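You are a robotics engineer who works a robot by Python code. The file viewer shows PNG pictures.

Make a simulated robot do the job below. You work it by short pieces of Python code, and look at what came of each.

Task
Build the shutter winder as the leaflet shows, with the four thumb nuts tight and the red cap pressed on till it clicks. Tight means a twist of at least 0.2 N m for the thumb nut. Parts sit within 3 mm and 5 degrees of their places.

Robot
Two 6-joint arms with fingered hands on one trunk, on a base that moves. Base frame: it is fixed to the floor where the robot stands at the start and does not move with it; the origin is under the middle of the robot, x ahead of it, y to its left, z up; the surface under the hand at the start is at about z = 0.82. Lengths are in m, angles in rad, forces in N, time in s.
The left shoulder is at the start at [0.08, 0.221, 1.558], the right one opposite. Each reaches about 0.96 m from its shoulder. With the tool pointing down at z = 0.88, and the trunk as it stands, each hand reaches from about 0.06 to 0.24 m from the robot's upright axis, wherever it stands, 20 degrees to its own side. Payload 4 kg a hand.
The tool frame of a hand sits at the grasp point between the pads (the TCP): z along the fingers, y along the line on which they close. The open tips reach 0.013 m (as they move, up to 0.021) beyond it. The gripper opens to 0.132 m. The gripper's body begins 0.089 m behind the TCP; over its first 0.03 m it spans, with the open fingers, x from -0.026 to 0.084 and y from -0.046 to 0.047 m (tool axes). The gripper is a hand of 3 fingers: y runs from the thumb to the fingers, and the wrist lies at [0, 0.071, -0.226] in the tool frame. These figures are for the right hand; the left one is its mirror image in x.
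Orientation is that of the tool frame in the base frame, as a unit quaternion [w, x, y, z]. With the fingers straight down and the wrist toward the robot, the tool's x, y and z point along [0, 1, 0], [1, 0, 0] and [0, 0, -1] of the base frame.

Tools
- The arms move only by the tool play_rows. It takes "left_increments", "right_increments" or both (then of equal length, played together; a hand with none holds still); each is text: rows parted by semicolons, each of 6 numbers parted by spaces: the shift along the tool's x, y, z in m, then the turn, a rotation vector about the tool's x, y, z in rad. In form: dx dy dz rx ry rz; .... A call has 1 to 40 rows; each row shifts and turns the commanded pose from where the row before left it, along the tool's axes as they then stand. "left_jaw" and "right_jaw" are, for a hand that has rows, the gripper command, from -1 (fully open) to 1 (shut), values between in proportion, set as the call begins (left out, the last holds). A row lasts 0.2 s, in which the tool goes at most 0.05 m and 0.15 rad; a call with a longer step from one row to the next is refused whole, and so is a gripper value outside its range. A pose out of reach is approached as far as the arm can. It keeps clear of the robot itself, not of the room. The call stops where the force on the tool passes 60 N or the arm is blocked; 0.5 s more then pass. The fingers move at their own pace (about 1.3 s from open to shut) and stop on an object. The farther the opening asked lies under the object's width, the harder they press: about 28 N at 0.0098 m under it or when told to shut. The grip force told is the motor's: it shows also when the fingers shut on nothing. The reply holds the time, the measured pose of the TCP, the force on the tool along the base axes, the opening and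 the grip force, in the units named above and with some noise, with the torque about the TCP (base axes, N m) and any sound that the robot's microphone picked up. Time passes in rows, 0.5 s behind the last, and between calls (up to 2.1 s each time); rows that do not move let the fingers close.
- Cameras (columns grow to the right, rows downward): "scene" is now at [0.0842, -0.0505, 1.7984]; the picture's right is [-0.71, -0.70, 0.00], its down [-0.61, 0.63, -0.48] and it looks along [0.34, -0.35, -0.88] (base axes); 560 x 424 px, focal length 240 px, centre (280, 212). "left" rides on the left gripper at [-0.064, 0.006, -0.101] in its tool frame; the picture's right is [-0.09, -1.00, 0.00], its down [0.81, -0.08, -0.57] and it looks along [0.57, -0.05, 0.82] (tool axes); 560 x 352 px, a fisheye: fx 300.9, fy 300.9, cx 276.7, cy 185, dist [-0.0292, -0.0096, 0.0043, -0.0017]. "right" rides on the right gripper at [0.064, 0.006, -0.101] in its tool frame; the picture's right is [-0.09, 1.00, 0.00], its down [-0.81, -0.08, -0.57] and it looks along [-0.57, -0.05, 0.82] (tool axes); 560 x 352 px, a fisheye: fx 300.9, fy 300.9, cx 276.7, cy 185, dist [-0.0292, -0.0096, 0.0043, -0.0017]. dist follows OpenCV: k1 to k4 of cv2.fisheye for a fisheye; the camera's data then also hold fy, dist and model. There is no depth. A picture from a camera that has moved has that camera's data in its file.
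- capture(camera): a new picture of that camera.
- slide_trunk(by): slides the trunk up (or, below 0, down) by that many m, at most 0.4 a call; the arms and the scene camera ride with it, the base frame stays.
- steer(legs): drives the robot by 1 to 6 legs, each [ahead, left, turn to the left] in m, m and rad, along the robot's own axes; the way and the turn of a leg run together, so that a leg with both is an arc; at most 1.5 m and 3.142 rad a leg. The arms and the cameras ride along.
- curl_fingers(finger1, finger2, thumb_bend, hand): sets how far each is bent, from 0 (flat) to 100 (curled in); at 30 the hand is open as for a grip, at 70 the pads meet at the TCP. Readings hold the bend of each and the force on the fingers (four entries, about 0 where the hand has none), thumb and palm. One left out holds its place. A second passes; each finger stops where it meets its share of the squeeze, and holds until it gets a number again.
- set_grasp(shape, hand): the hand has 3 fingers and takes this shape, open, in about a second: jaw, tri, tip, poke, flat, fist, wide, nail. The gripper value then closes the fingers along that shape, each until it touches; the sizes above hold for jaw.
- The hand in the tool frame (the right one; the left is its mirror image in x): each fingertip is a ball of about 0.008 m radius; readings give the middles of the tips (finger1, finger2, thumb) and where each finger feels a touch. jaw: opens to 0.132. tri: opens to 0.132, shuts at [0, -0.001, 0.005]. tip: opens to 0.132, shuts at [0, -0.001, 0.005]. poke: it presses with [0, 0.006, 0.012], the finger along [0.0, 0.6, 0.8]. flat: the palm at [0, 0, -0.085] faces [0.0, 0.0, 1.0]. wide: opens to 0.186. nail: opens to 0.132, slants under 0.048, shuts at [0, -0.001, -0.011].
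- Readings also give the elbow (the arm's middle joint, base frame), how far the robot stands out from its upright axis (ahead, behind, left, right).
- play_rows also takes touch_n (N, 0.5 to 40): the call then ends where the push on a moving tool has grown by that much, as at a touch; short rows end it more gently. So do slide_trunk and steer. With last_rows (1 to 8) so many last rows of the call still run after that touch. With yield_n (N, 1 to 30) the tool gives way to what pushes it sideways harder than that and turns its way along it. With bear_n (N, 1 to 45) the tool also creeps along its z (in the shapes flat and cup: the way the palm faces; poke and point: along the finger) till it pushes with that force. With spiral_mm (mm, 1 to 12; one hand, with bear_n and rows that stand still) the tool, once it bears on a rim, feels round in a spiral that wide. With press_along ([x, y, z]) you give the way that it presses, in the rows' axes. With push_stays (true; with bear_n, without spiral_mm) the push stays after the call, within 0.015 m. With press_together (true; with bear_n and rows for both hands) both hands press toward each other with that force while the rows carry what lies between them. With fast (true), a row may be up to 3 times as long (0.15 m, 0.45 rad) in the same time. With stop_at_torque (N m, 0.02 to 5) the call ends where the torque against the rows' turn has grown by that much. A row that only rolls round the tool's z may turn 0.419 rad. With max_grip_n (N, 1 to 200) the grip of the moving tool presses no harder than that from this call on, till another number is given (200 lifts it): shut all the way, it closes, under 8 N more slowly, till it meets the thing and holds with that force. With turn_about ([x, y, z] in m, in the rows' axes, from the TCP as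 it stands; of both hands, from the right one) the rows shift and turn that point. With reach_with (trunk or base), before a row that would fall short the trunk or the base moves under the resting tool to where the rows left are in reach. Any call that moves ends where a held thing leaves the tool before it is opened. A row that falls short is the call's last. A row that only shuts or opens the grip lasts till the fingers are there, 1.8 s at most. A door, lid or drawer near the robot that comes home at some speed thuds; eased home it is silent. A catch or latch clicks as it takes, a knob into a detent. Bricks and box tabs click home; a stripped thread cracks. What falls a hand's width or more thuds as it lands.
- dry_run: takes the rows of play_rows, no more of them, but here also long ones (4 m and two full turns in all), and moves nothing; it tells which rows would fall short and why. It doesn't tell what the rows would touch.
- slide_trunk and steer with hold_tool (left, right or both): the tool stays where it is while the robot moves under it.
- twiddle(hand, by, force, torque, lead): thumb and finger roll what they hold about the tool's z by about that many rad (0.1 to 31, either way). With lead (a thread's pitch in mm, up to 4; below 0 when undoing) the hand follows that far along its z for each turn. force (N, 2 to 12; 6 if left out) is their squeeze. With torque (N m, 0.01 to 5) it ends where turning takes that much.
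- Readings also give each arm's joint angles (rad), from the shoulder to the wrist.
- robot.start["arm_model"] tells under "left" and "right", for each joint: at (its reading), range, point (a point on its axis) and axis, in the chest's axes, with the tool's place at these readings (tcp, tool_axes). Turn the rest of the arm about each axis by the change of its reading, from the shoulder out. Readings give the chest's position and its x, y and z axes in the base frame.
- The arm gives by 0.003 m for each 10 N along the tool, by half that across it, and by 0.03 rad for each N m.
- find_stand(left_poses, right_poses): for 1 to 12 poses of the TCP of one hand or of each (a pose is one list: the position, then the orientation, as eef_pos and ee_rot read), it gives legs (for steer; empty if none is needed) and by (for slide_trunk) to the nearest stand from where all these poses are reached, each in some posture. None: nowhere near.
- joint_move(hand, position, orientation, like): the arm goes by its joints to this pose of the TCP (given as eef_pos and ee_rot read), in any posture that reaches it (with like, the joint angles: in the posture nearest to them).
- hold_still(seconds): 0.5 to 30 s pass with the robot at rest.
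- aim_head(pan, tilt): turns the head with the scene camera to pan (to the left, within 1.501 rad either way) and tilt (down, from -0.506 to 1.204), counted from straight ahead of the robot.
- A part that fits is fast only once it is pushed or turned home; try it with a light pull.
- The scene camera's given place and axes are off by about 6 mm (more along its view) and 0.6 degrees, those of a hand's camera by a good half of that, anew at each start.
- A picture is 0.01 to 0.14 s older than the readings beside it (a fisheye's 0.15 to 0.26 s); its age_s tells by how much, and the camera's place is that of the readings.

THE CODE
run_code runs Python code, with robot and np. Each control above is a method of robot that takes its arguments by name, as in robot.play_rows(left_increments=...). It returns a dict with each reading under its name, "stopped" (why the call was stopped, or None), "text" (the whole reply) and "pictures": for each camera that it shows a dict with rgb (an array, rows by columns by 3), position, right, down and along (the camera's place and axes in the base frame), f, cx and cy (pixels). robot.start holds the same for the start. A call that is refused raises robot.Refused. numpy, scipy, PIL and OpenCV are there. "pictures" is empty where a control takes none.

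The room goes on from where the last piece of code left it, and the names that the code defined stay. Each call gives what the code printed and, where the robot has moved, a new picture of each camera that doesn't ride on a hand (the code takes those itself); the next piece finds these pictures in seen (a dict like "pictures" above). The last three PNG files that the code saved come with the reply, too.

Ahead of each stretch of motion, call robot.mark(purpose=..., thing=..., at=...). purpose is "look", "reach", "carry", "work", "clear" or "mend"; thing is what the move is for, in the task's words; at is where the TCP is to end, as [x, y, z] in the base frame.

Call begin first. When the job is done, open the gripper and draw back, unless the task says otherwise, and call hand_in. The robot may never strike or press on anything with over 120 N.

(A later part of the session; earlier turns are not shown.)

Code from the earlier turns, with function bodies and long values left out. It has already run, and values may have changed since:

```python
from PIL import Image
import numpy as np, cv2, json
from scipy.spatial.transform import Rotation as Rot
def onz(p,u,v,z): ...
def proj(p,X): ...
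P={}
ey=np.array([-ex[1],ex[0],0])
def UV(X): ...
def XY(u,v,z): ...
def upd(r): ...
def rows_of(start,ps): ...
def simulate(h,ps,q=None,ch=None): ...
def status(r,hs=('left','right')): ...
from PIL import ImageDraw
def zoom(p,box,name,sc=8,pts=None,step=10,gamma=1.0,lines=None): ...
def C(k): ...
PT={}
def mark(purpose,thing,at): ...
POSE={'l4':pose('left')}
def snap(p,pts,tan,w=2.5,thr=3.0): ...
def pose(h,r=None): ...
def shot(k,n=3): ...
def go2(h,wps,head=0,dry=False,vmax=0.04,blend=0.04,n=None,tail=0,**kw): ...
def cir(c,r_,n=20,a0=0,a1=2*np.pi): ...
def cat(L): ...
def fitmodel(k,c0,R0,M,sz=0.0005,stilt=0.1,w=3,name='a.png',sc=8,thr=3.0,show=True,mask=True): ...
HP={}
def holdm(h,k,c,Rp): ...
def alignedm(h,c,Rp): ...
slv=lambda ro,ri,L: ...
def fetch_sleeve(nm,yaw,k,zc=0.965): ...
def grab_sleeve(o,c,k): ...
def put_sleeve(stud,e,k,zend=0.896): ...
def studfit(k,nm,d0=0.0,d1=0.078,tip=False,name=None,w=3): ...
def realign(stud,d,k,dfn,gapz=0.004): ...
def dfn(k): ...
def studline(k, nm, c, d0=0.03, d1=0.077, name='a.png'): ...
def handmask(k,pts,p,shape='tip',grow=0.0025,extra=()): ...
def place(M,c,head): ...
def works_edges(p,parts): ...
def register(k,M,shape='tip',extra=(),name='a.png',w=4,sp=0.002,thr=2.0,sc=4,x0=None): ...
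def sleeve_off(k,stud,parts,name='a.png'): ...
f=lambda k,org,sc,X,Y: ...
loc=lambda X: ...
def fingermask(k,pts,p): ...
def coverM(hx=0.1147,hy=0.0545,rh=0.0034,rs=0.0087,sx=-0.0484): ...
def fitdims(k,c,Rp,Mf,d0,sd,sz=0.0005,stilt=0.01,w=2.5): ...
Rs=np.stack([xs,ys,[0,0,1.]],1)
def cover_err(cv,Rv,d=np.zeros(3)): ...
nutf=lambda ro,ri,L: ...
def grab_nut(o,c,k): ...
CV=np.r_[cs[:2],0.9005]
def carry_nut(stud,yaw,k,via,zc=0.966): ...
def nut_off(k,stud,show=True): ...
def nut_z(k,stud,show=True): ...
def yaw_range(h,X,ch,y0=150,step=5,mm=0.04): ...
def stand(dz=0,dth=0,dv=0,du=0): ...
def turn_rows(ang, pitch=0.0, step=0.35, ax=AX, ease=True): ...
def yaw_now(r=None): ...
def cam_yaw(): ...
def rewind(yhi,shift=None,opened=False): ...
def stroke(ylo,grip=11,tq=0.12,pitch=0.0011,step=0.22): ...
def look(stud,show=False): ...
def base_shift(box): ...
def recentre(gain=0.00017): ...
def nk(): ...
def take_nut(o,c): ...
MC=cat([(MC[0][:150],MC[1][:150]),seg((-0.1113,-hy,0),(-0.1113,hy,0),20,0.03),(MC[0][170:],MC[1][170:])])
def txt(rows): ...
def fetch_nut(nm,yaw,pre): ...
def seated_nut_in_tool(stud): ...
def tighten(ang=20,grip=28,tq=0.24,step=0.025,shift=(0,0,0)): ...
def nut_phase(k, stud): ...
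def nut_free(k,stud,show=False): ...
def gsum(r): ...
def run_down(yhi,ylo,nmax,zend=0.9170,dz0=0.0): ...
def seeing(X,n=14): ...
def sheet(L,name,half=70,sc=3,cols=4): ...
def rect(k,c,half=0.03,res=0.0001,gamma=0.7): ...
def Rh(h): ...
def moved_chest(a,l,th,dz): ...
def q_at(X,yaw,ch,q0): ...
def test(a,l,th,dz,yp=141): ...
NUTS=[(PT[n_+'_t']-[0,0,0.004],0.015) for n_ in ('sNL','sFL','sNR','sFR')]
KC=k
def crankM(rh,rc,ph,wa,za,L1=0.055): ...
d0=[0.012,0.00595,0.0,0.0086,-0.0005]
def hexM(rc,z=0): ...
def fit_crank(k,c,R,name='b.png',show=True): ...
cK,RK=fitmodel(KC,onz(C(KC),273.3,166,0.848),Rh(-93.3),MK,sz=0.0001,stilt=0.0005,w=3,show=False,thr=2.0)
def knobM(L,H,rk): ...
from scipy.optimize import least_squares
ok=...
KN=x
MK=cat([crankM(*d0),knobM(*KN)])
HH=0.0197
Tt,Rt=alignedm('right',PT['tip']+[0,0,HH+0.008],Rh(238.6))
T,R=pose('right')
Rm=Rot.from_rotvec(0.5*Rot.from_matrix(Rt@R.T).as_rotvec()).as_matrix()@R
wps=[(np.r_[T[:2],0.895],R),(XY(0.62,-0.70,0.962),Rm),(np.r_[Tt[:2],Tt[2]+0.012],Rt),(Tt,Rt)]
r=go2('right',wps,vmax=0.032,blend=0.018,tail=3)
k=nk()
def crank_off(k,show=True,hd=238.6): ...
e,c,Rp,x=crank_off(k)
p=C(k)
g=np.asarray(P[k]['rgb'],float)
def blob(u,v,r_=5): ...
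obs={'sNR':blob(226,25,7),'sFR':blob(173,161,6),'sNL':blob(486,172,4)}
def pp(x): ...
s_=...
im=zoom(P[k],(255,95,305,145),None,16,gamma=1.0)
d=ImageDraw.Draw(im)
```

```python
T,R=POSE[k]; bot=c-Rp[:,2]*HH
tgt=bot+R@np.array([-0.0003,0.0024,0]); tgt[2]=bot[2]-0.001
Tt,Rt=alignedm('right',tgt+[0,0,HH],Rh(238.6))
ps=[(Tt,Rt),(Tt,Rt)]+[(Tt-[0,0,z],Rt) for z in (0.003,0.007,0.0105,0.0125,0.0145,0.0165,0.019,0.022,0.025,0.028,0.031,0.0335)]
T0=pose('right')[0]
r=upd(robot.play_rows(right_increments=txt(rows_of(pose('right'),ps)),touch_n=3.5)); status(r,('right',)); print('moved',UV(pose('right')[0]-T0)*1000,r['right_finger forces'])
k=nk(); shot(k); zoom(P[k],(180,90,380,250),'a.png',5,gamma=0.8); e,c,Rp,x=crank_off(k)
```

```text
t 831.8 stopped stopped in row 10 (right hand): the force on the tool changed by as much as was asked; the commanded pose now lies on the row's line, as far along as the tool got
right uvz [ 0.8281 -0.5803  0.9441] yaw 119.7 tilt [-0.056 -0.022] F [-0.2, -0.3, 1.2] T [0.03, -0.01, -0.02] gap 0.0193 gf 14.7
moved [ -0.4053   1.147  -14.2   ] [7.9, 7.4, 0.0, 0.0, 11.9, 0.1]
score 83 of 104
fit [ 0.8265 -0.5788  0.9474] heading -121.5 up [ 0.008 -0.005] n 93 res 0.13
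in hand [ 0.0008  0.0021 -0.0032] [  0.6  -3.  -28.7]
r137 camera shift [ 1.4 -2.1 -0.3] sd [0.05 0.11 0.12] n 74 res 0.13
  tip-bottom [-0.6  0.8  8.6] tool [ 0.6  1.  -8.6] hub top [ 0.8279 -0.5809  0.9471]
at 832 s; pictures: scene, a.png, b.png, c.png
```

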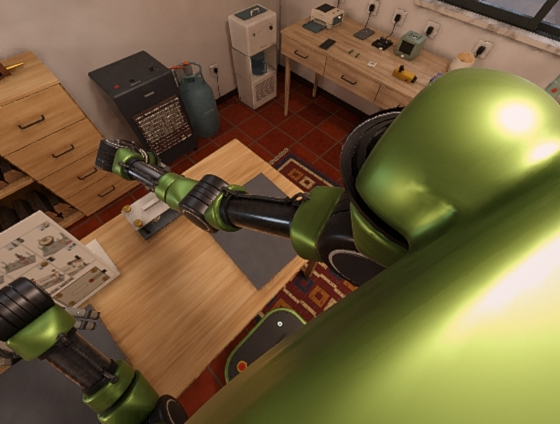

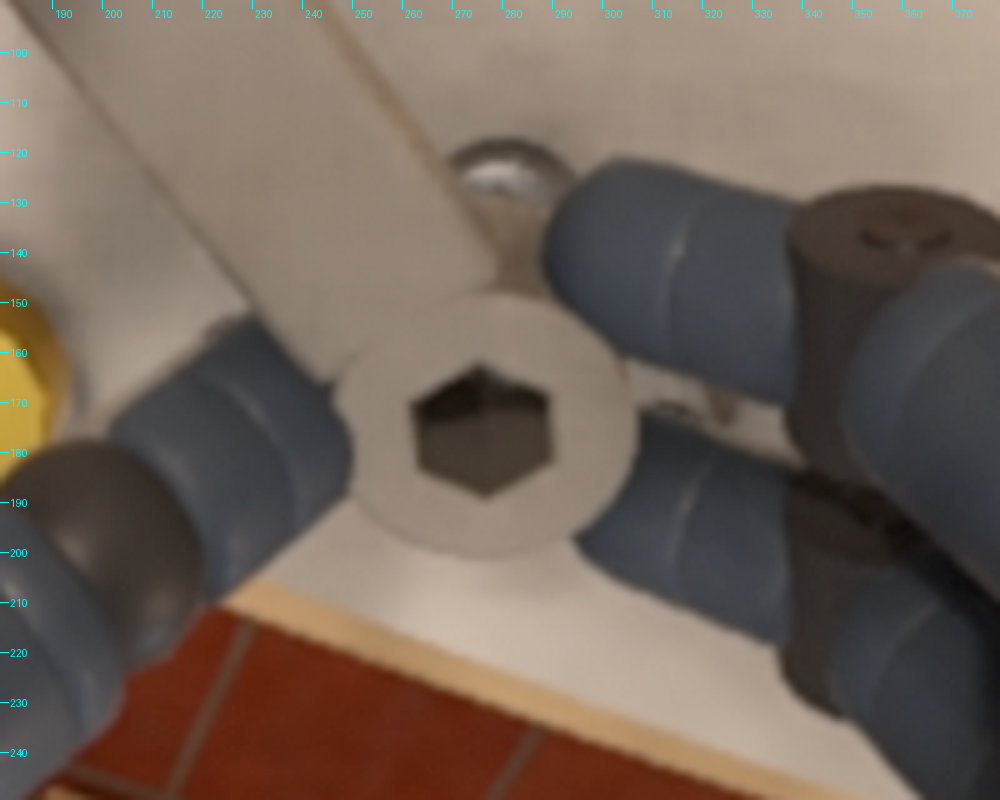

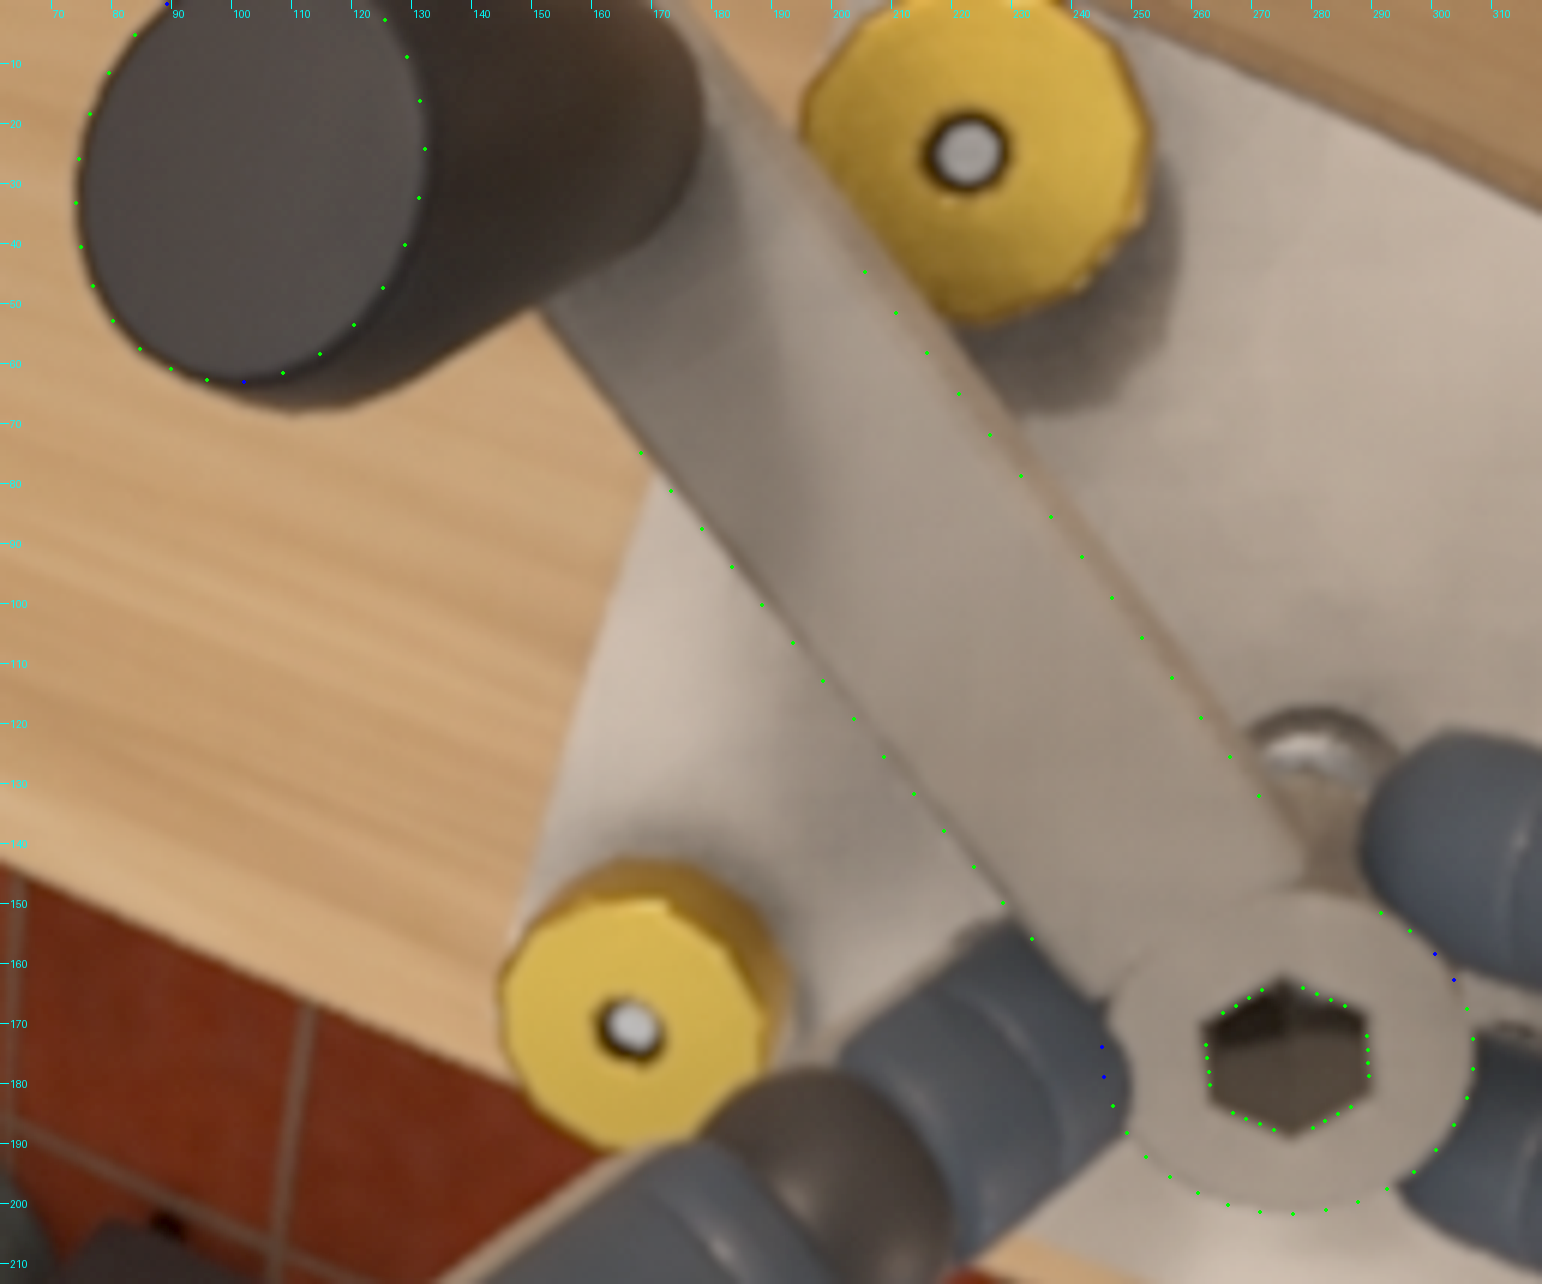

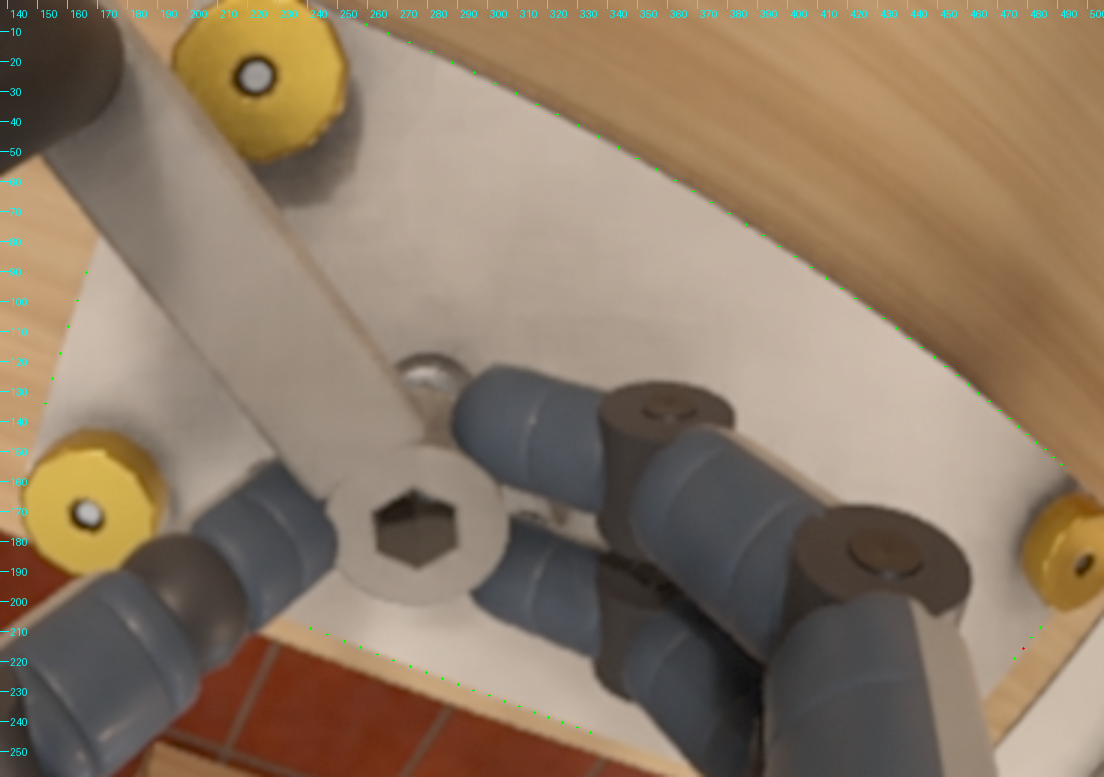

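```python
T,R=pose('right'); d=R@np.array([0.0001,0.0017,0]); d[2]=0
ps=[(T+d*0.6+[0,0,0.0008],R),(T+d+[0,0,0.0008],R),(T+d+[0,0,0.0008],R)]+[(T+d-[0,0,z],R) for z in (0.0008,0.0024,0.004,0.006,0.009,0.012,0.015,0.0175,0.0195,0.021)]
r=upd(robot.play_rows(right_increments=txt(rows_of((T,R),ps)),touch_n=4.5)); status(r,('right',)); print('moved',UV(pose('right')[0]-T)*1000,r['right_finger forces'])
k=nk(); shot(k); e,c,Rp,x=crank_off(k); zoom(P[k],(220,100,340,220),'a.png',8,gamma=0.7)
```

```text
t 835.1 stopped None
right uvz [ 0.8269 -0.5785  0.9241] yaw 119.7 tilt [-0.056 -0.022] F [0.1, -0.2, 2.8] T [0.02, 0.01, -0.01] gap 0.0191 gf 15.8
moved [ -1.1351   1.8307 -20.    ] [7.6, 7.3, 0.0, 0.1, 11.3, 0.0]
score 74 of 104
fit [ 0.8252 -0.5771  0.9273] heading -121.6 up [ 0.001 -0.007] n 82 res 0.2
in hand [ 0.001   0.002  -0.0031] [  0.8  -3.5 -28.7]
r138 camera shift [ 1.1 -2.1 -0.7] sd [0.04 0.1  0.09] n 84 res 0.1
  tip-bottom [ 0.9 -1.  29.2] tool [  1.4  -1.1 -29.2] hub top [ 0.8263 -0.5792  0.9265]
at 835 s; pictures: scene, b.png, c.png, a.png
```

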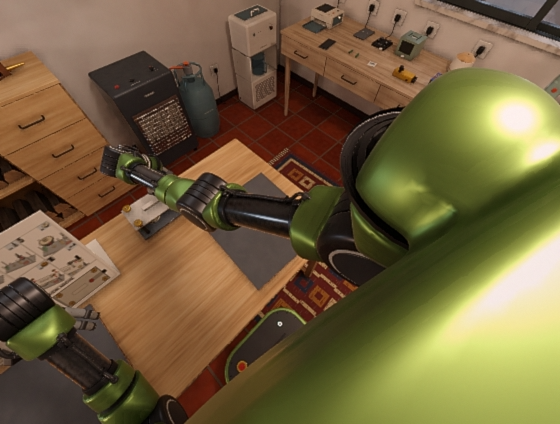

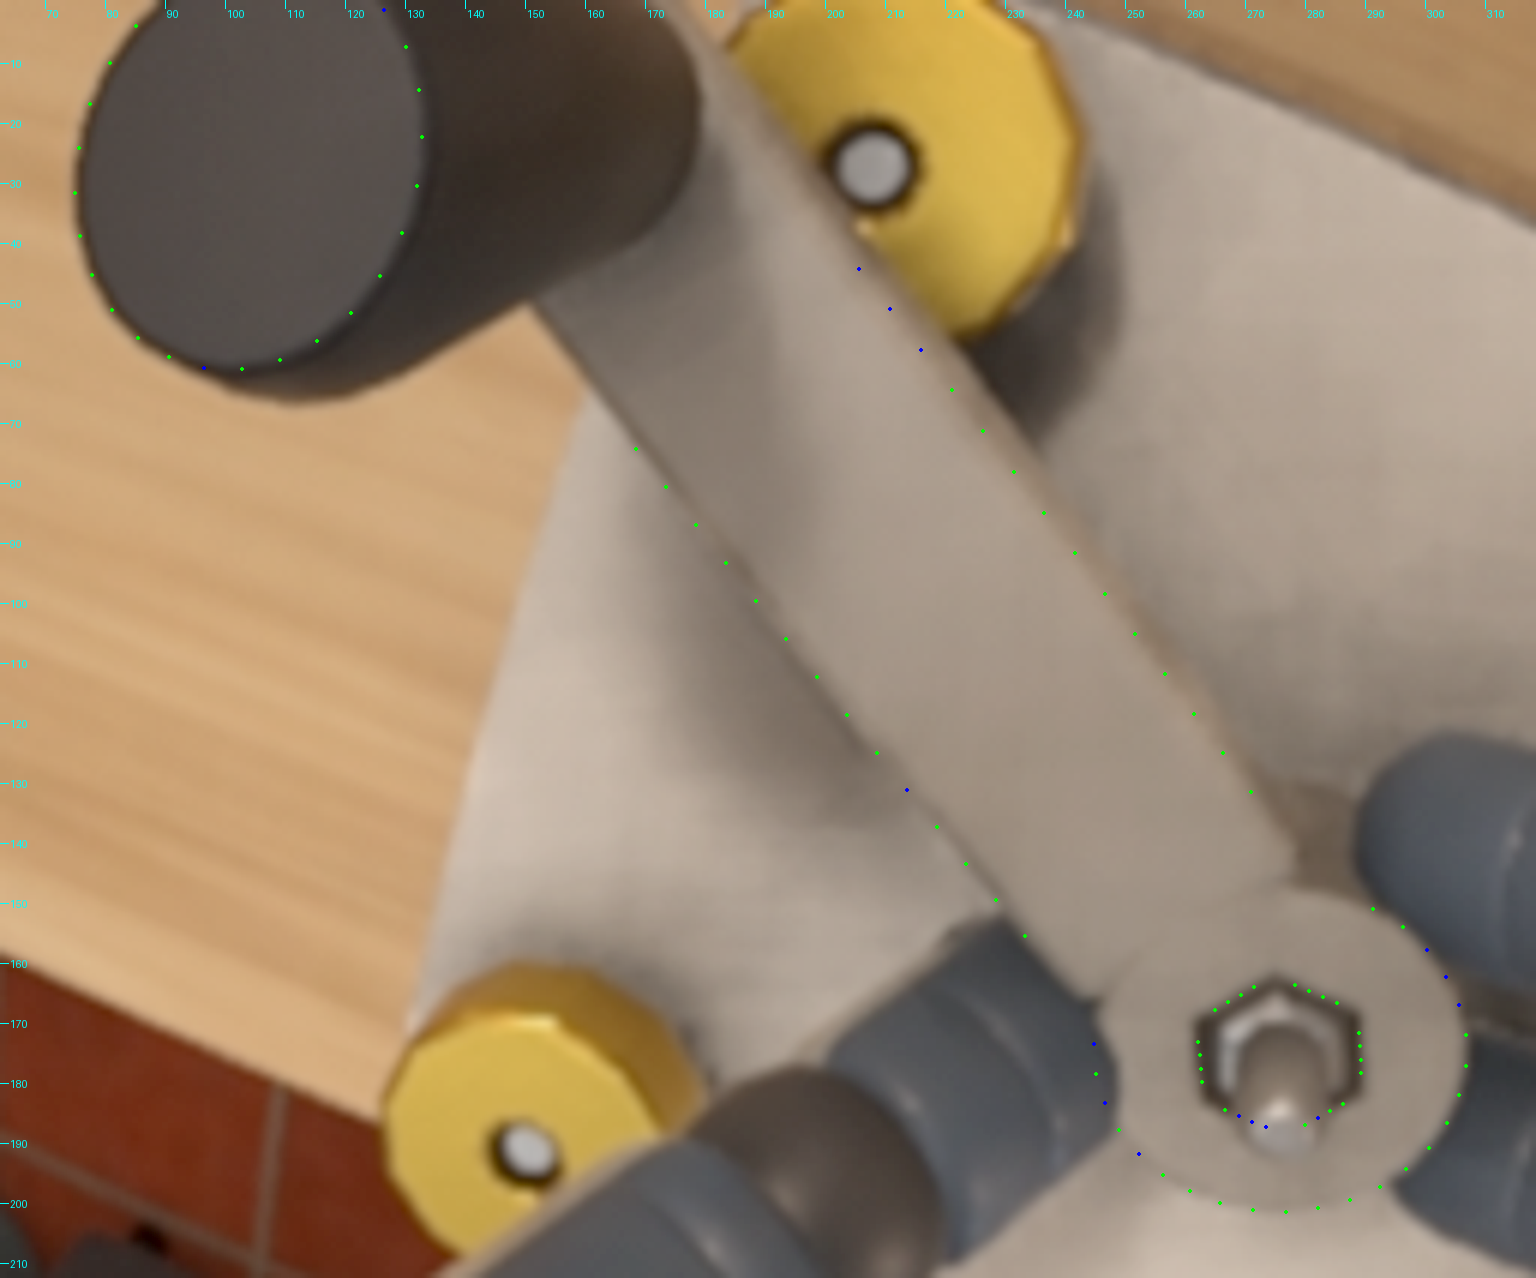

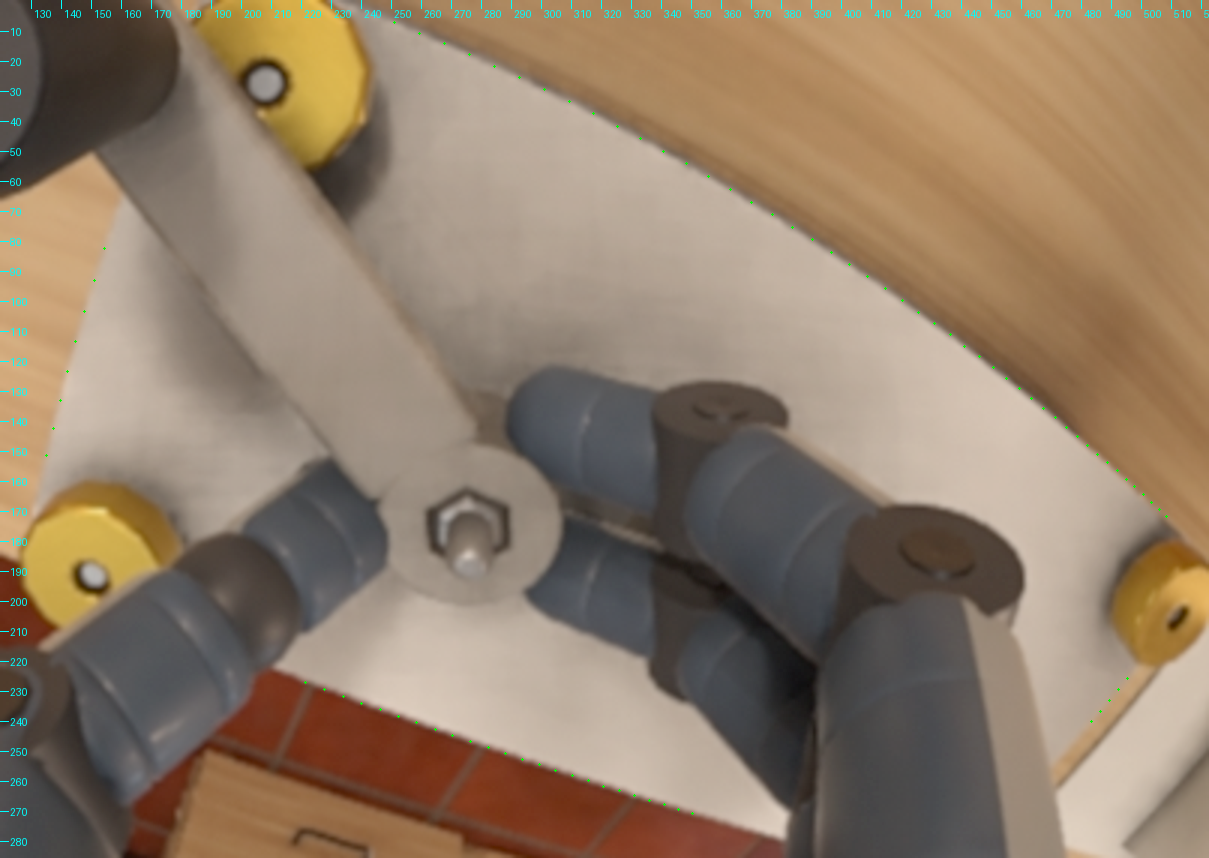

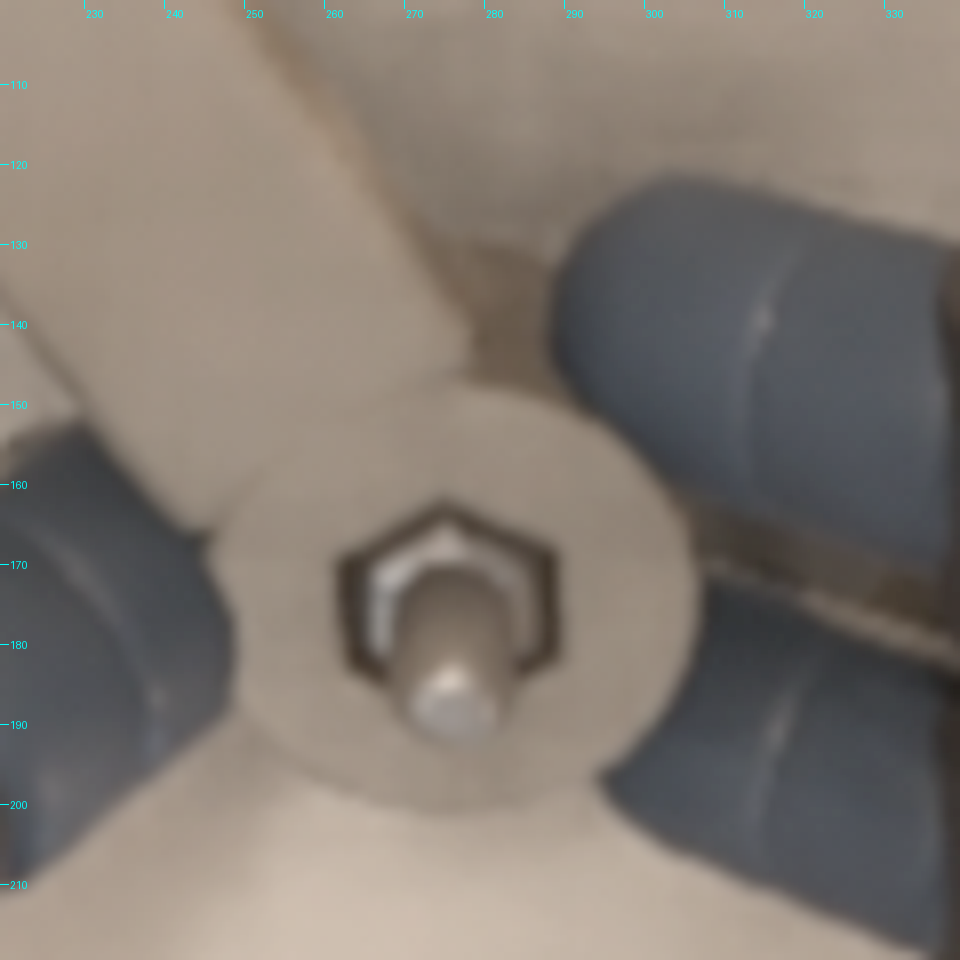

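```python
T,R=pose('right'); ch_=T+R@HP['right'][0]+R@np.array([0.0003,0,0])
ang=np.radians(30.5); w=np.array([0.4,0.8,1,1,1,0.8,0.4]); A=np.cumsum(w)/w.sum()*ang
ps=[]
for a_ in A:
    Q=Rot.from_euler('z',a_).as_matrix(); ps.append((ch_+Q@(T-ch_)+[0,0,0.0004],Q@R))
print(simulate('right',ps))
mark('work','crank',ps[-1][0])
r=upd(robot.play_rows(right_increments=txt(rows_of((T,R),ps)),stop_at_torque=0.12)); status(r,('right',)); print(r['right_finger forces'],r['right_fingertips']); print([l for l in r['text'].split('\n') if 'sound' in l or 'heard' in l or 'micro' in l])
k=nk(); shot(k); e,c,Rp,x=crank_off(k); zoom(P[k],(0,0,560,352),'a.png',2,gamma=0.8)
```

```text
maxerr 0.0000 minmargin 0.54(end 0.68) elbow zmin 1.172 qend [-0.22  0.73  0.    0.89 -0.52 -1.15 -2.32]
t 837.1 stopped None
right uvz [ 0.8282 -0.5773  0.9241] yaw 150.2 tilt [-0.037 -0.048] F [0.8, -0.5, 0.4] T [0.02, 0.01, 0.0] gap 0.019 gf 11.2
[8.0, 7.3, 0.0, 0.0, 10.6, 0.0] [[0.0121, 0.015, 0.0035], [-0.0118, 0.0155, 0.004], [0.0, -0.0164, 0.003]]
[]
score 76 of 104
fit [ 0.8259 -0.577   0.9274] heading -91.3 up [-0.003 -0.004] n 83 res 0.18
in hand [ 0.0011  0.0022 -0.0032] [  1.3  -3.4 -28.5]
r139 camera shift [-0.  -1.7  0.4] sd [0.06 0.14 0.12] n 59 res 0.2
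  tip-bottom [ 1.2 -1.4 28. ] tool [  2.2  -1.6 -27.9] hub top [ 0.8258 -0.5787  0.9277]
at 837 s; pictures: scene, b.png, c.png, a.png
```

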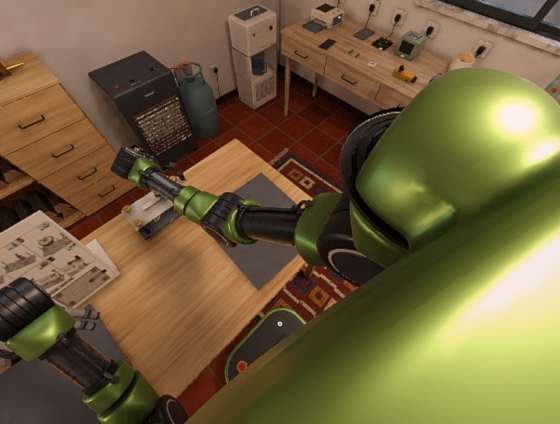

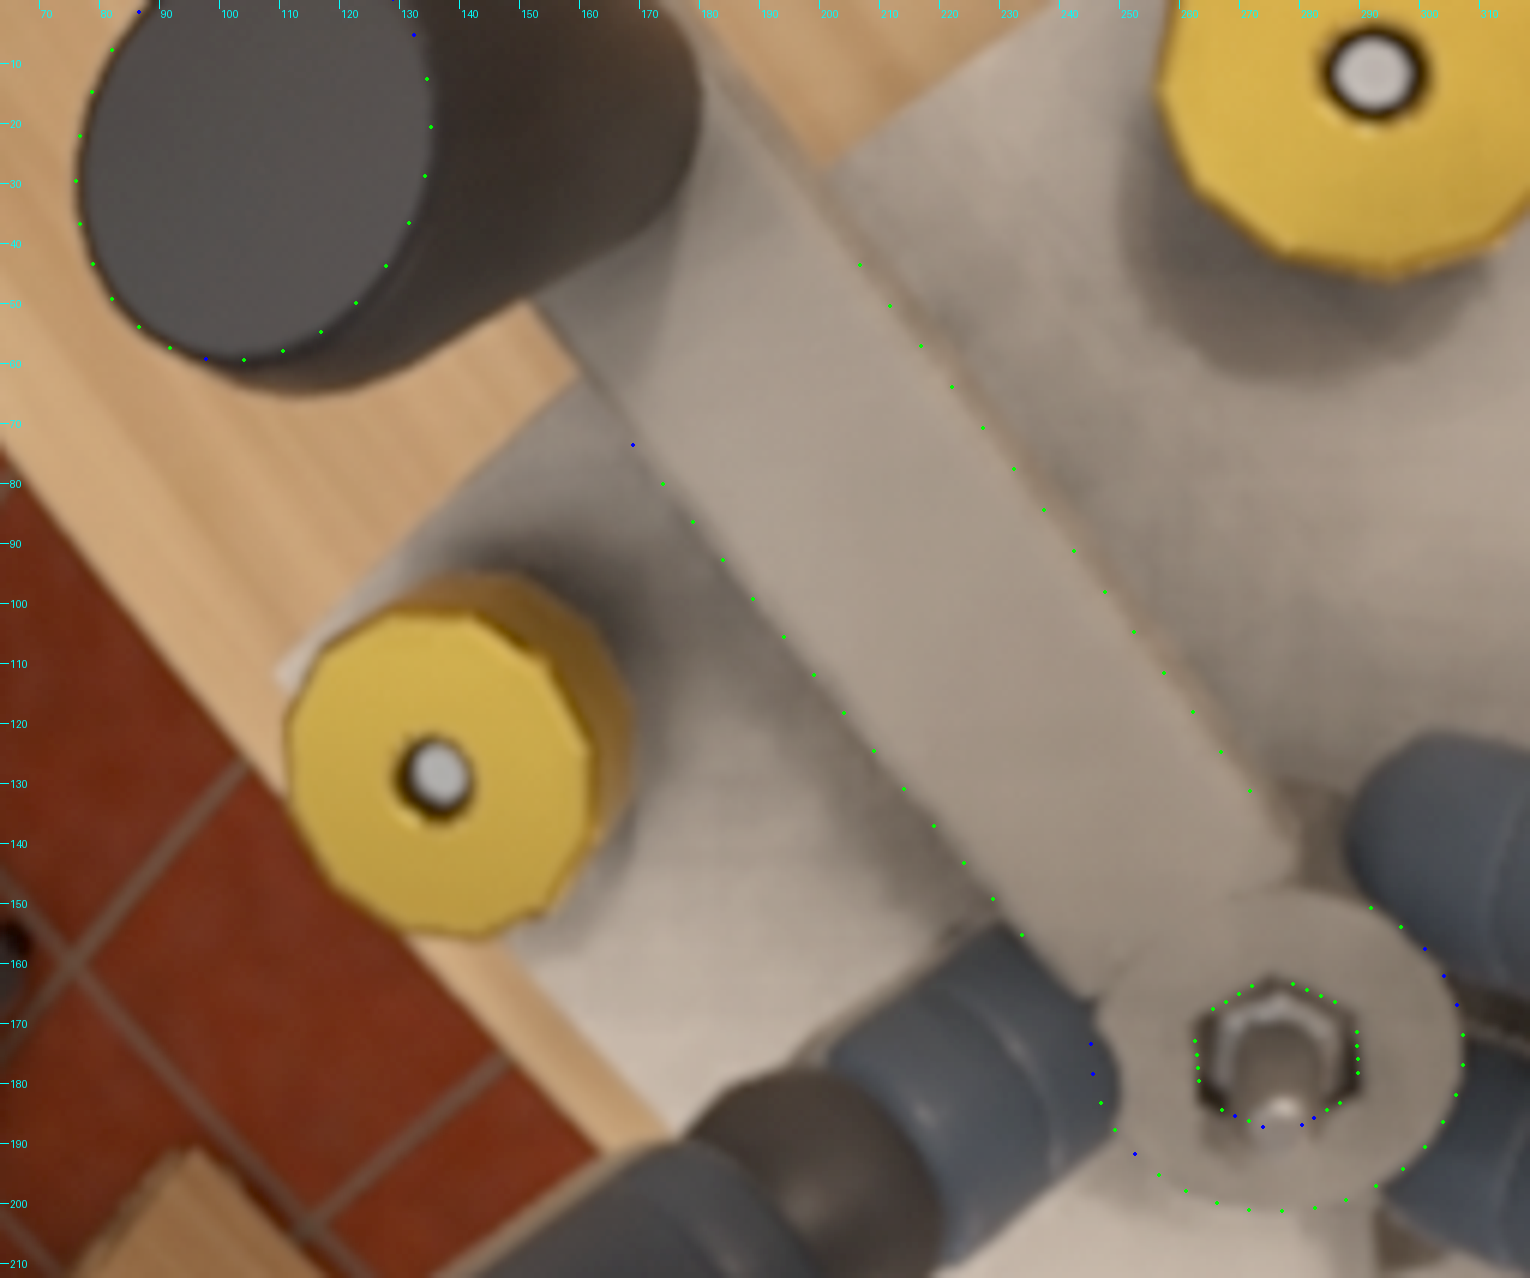

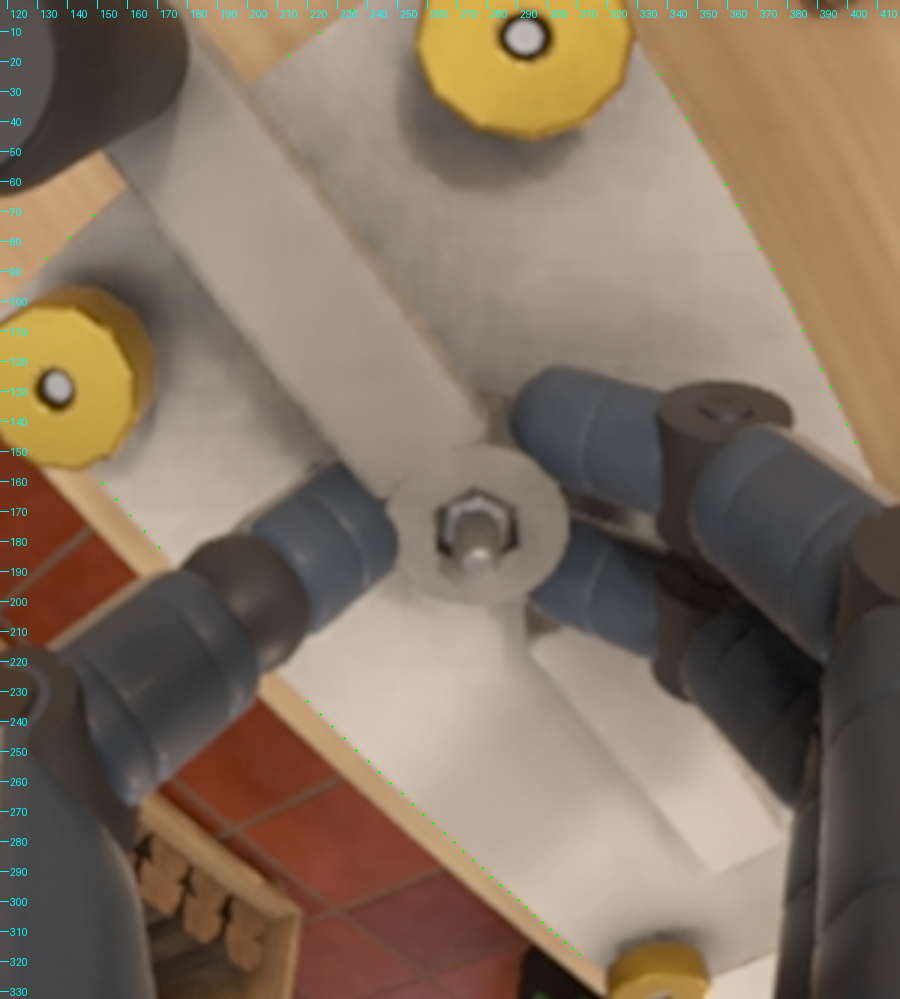

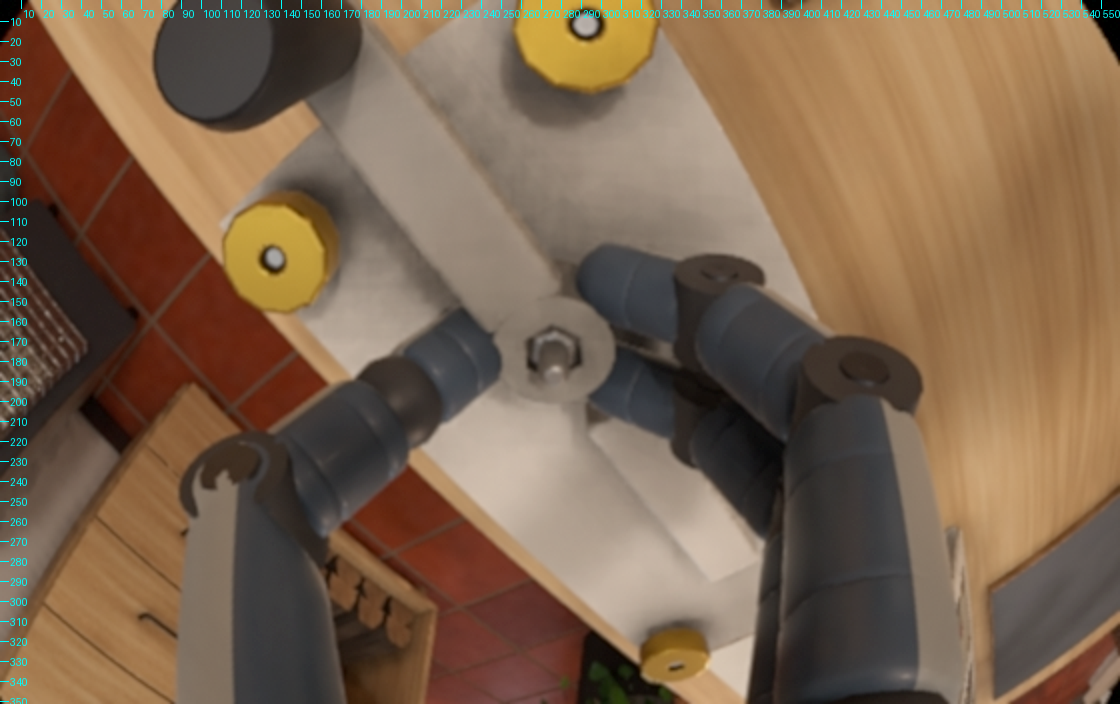

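```python
W=Image.new('RGB',(1400,700))
T,R=POSE['r138']; c138=T+R@np.array([0.001,0.002,-0.0031])
for i,(kk,cc) in enumerate([('r138',c138),(k,c)]):
    im=rect(kk,cc,0.00875,0.000025,gamma=1.3); W.paste(im,(i*700,0))
W.save('a.png')
shot(k+'b',8); zoom(P[k+'b'],(255,155,297,197),'b.png',22,gamma=1.2)
```

```text
at 837 s; pictures: a.png, b.png
```

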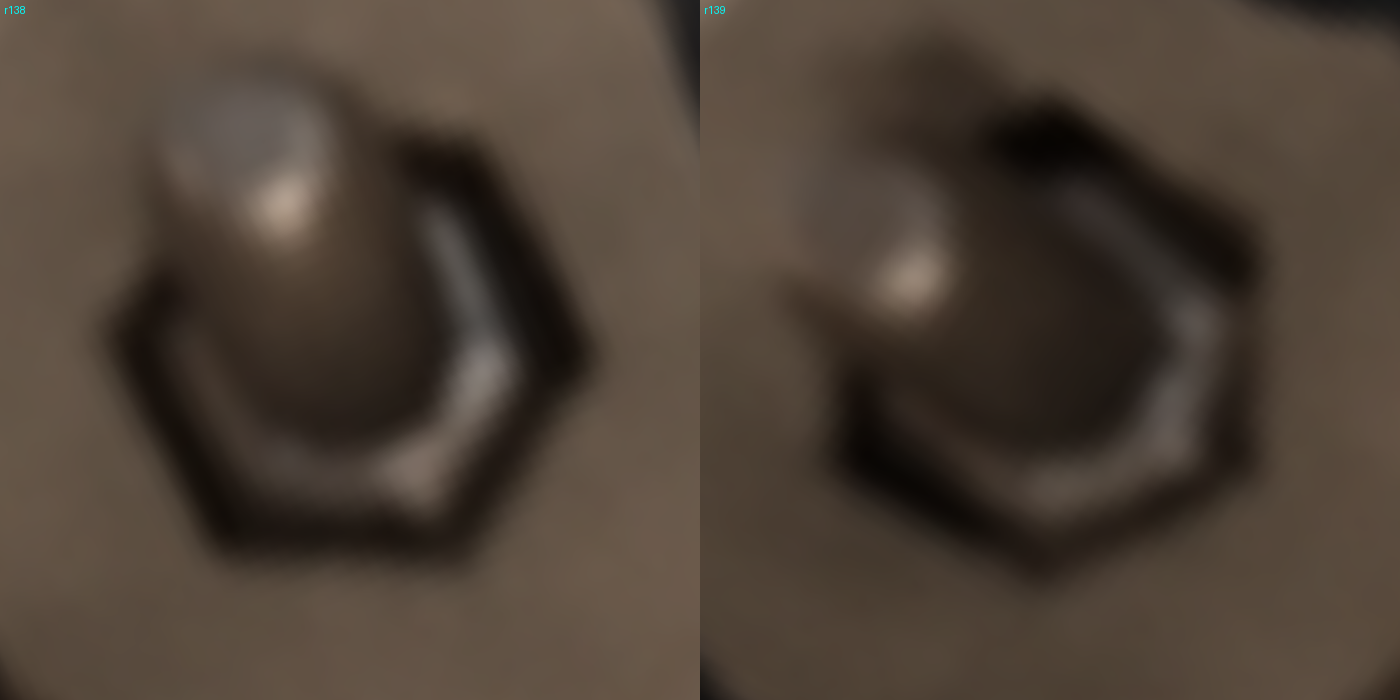

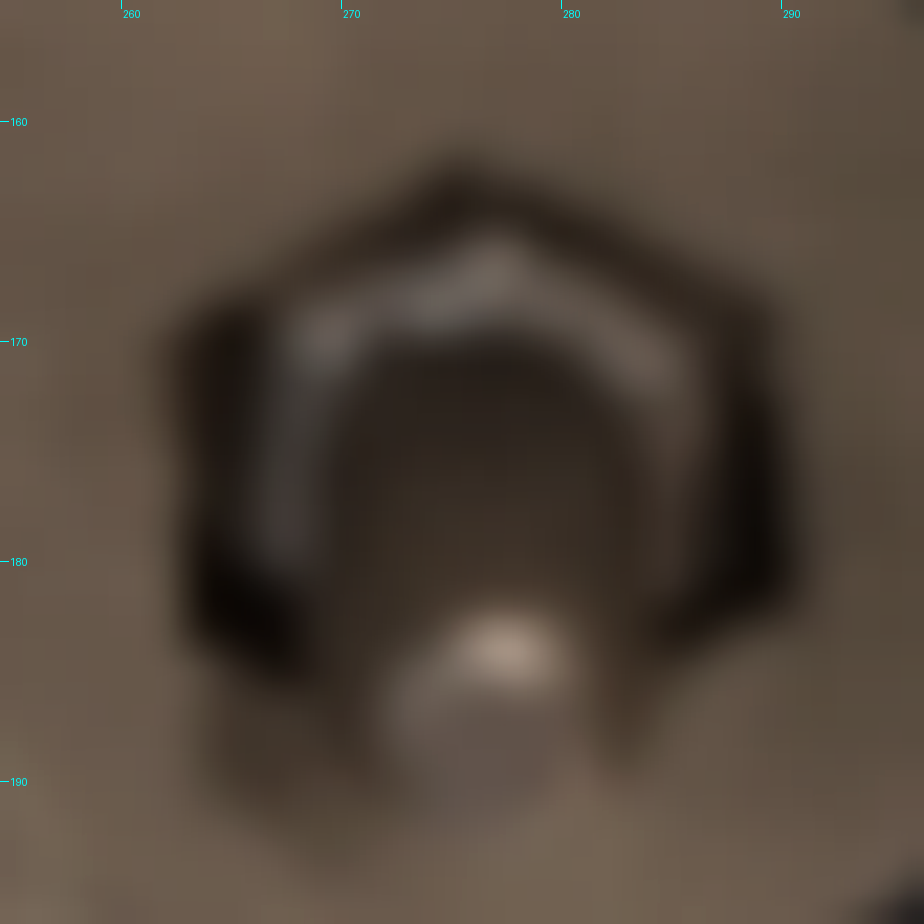

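```python
T,R=pose('right'); ch_=T+R@HP['right'][0]+R@np.array([0.0003,0,0])
ps=[]
for a_,dz in [(3.5,0),(8,0),(10.3,0),(10.3,0),(8,0),(3,0),(0.2,0.0003),(0.2,0.0003)]:
    Q=Rot.from_euler('z',np.radians(a_)).as_matrix(); ps.append((ch_+Q@(T-ch_)-[0,0,dz],Q@R))
r=upd(robot.play_rows(right_increments=txt(rows_of((T,R),ps)))); status(r,('right',)); print(r['right_finger forces'])
k=nk(); shot(k,6); e,c,Rp,x=crank_off(k,show=False); rect(k,c,0.00875,0.000025,gamma=1.3).save('a.png')
rect(k,c-0.03*ey,0.075,0.00015,gamma=0.9).save('b.png')
Lc=seeing(PT['cap'],12); print(Lc); sheet(Lc[:8],'c.png',30,5)
```

```text
t 839.1 stopped None
right uvz [ 0.8278 -0.5771  0.9239] yaw 150.5 tilt [-0.035 -0.047] F [1.7, -1.2, 1.9] T [0.06, -0.03, -0.01] gap 0.0184 gf 16.0
[9.9, 8.5, 0.0, 0.0, 13.4, 0.1]
score 75 of 104
fit [ 0.8256 -0.577   0.9271] heading -90.8 up [-0.001 -0.008] n 83 res 0.13
in hand [ 0.0012  0.002  -0.0031] [  1.1  -3.6 -28.7]
r140 camera shift [-0.  -1.9 -0.1] sd [0.04 0.1  0.1 ] n 59 res 0.14
  tip-bottom [ 1.6 -1.4 28.6] tool [  2.   -1.9 -28.6] hub top [ 0.8256 -0.5788  0.9271]
[(0.153, 'r6', [349, 111], [0.618, -0.678, 0.98]), (0.154, 'r5', [348, 115], [0.616, -0.68, 0.981]), (0.186, 'r11', [403, 180], [0.61, -0.736, 0.981]), (0.187, 'r12', [408, 176], [0.614, -0.737, 0.982]), (0.215, 'l59', [8, 147], [0.777, -0.507, 0.957]), (0.217, 'l60', [9, 147], [0.777, -0.506, 0.958]), (0.225, 'l58', [27, 134], [0.775, -0.507, 0.976]), (0.231, 'r17', [436, 231], [0.609, -0.797, 0.982]), (0.232, 'r16', [435, 231], [0.608, -0.798, 0.983]), (0.235, 'r36', [429, 305], [0.543, -0.807, 0.945]), (0.237, 'r35', [430, 299], [0.545, -0.808, 0.949]), (0.237, 'r65', [488, 75], [0.769, -0.688, 1.019])]
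at 839 s; pictures: scene, a.png, b.png, c.png
```

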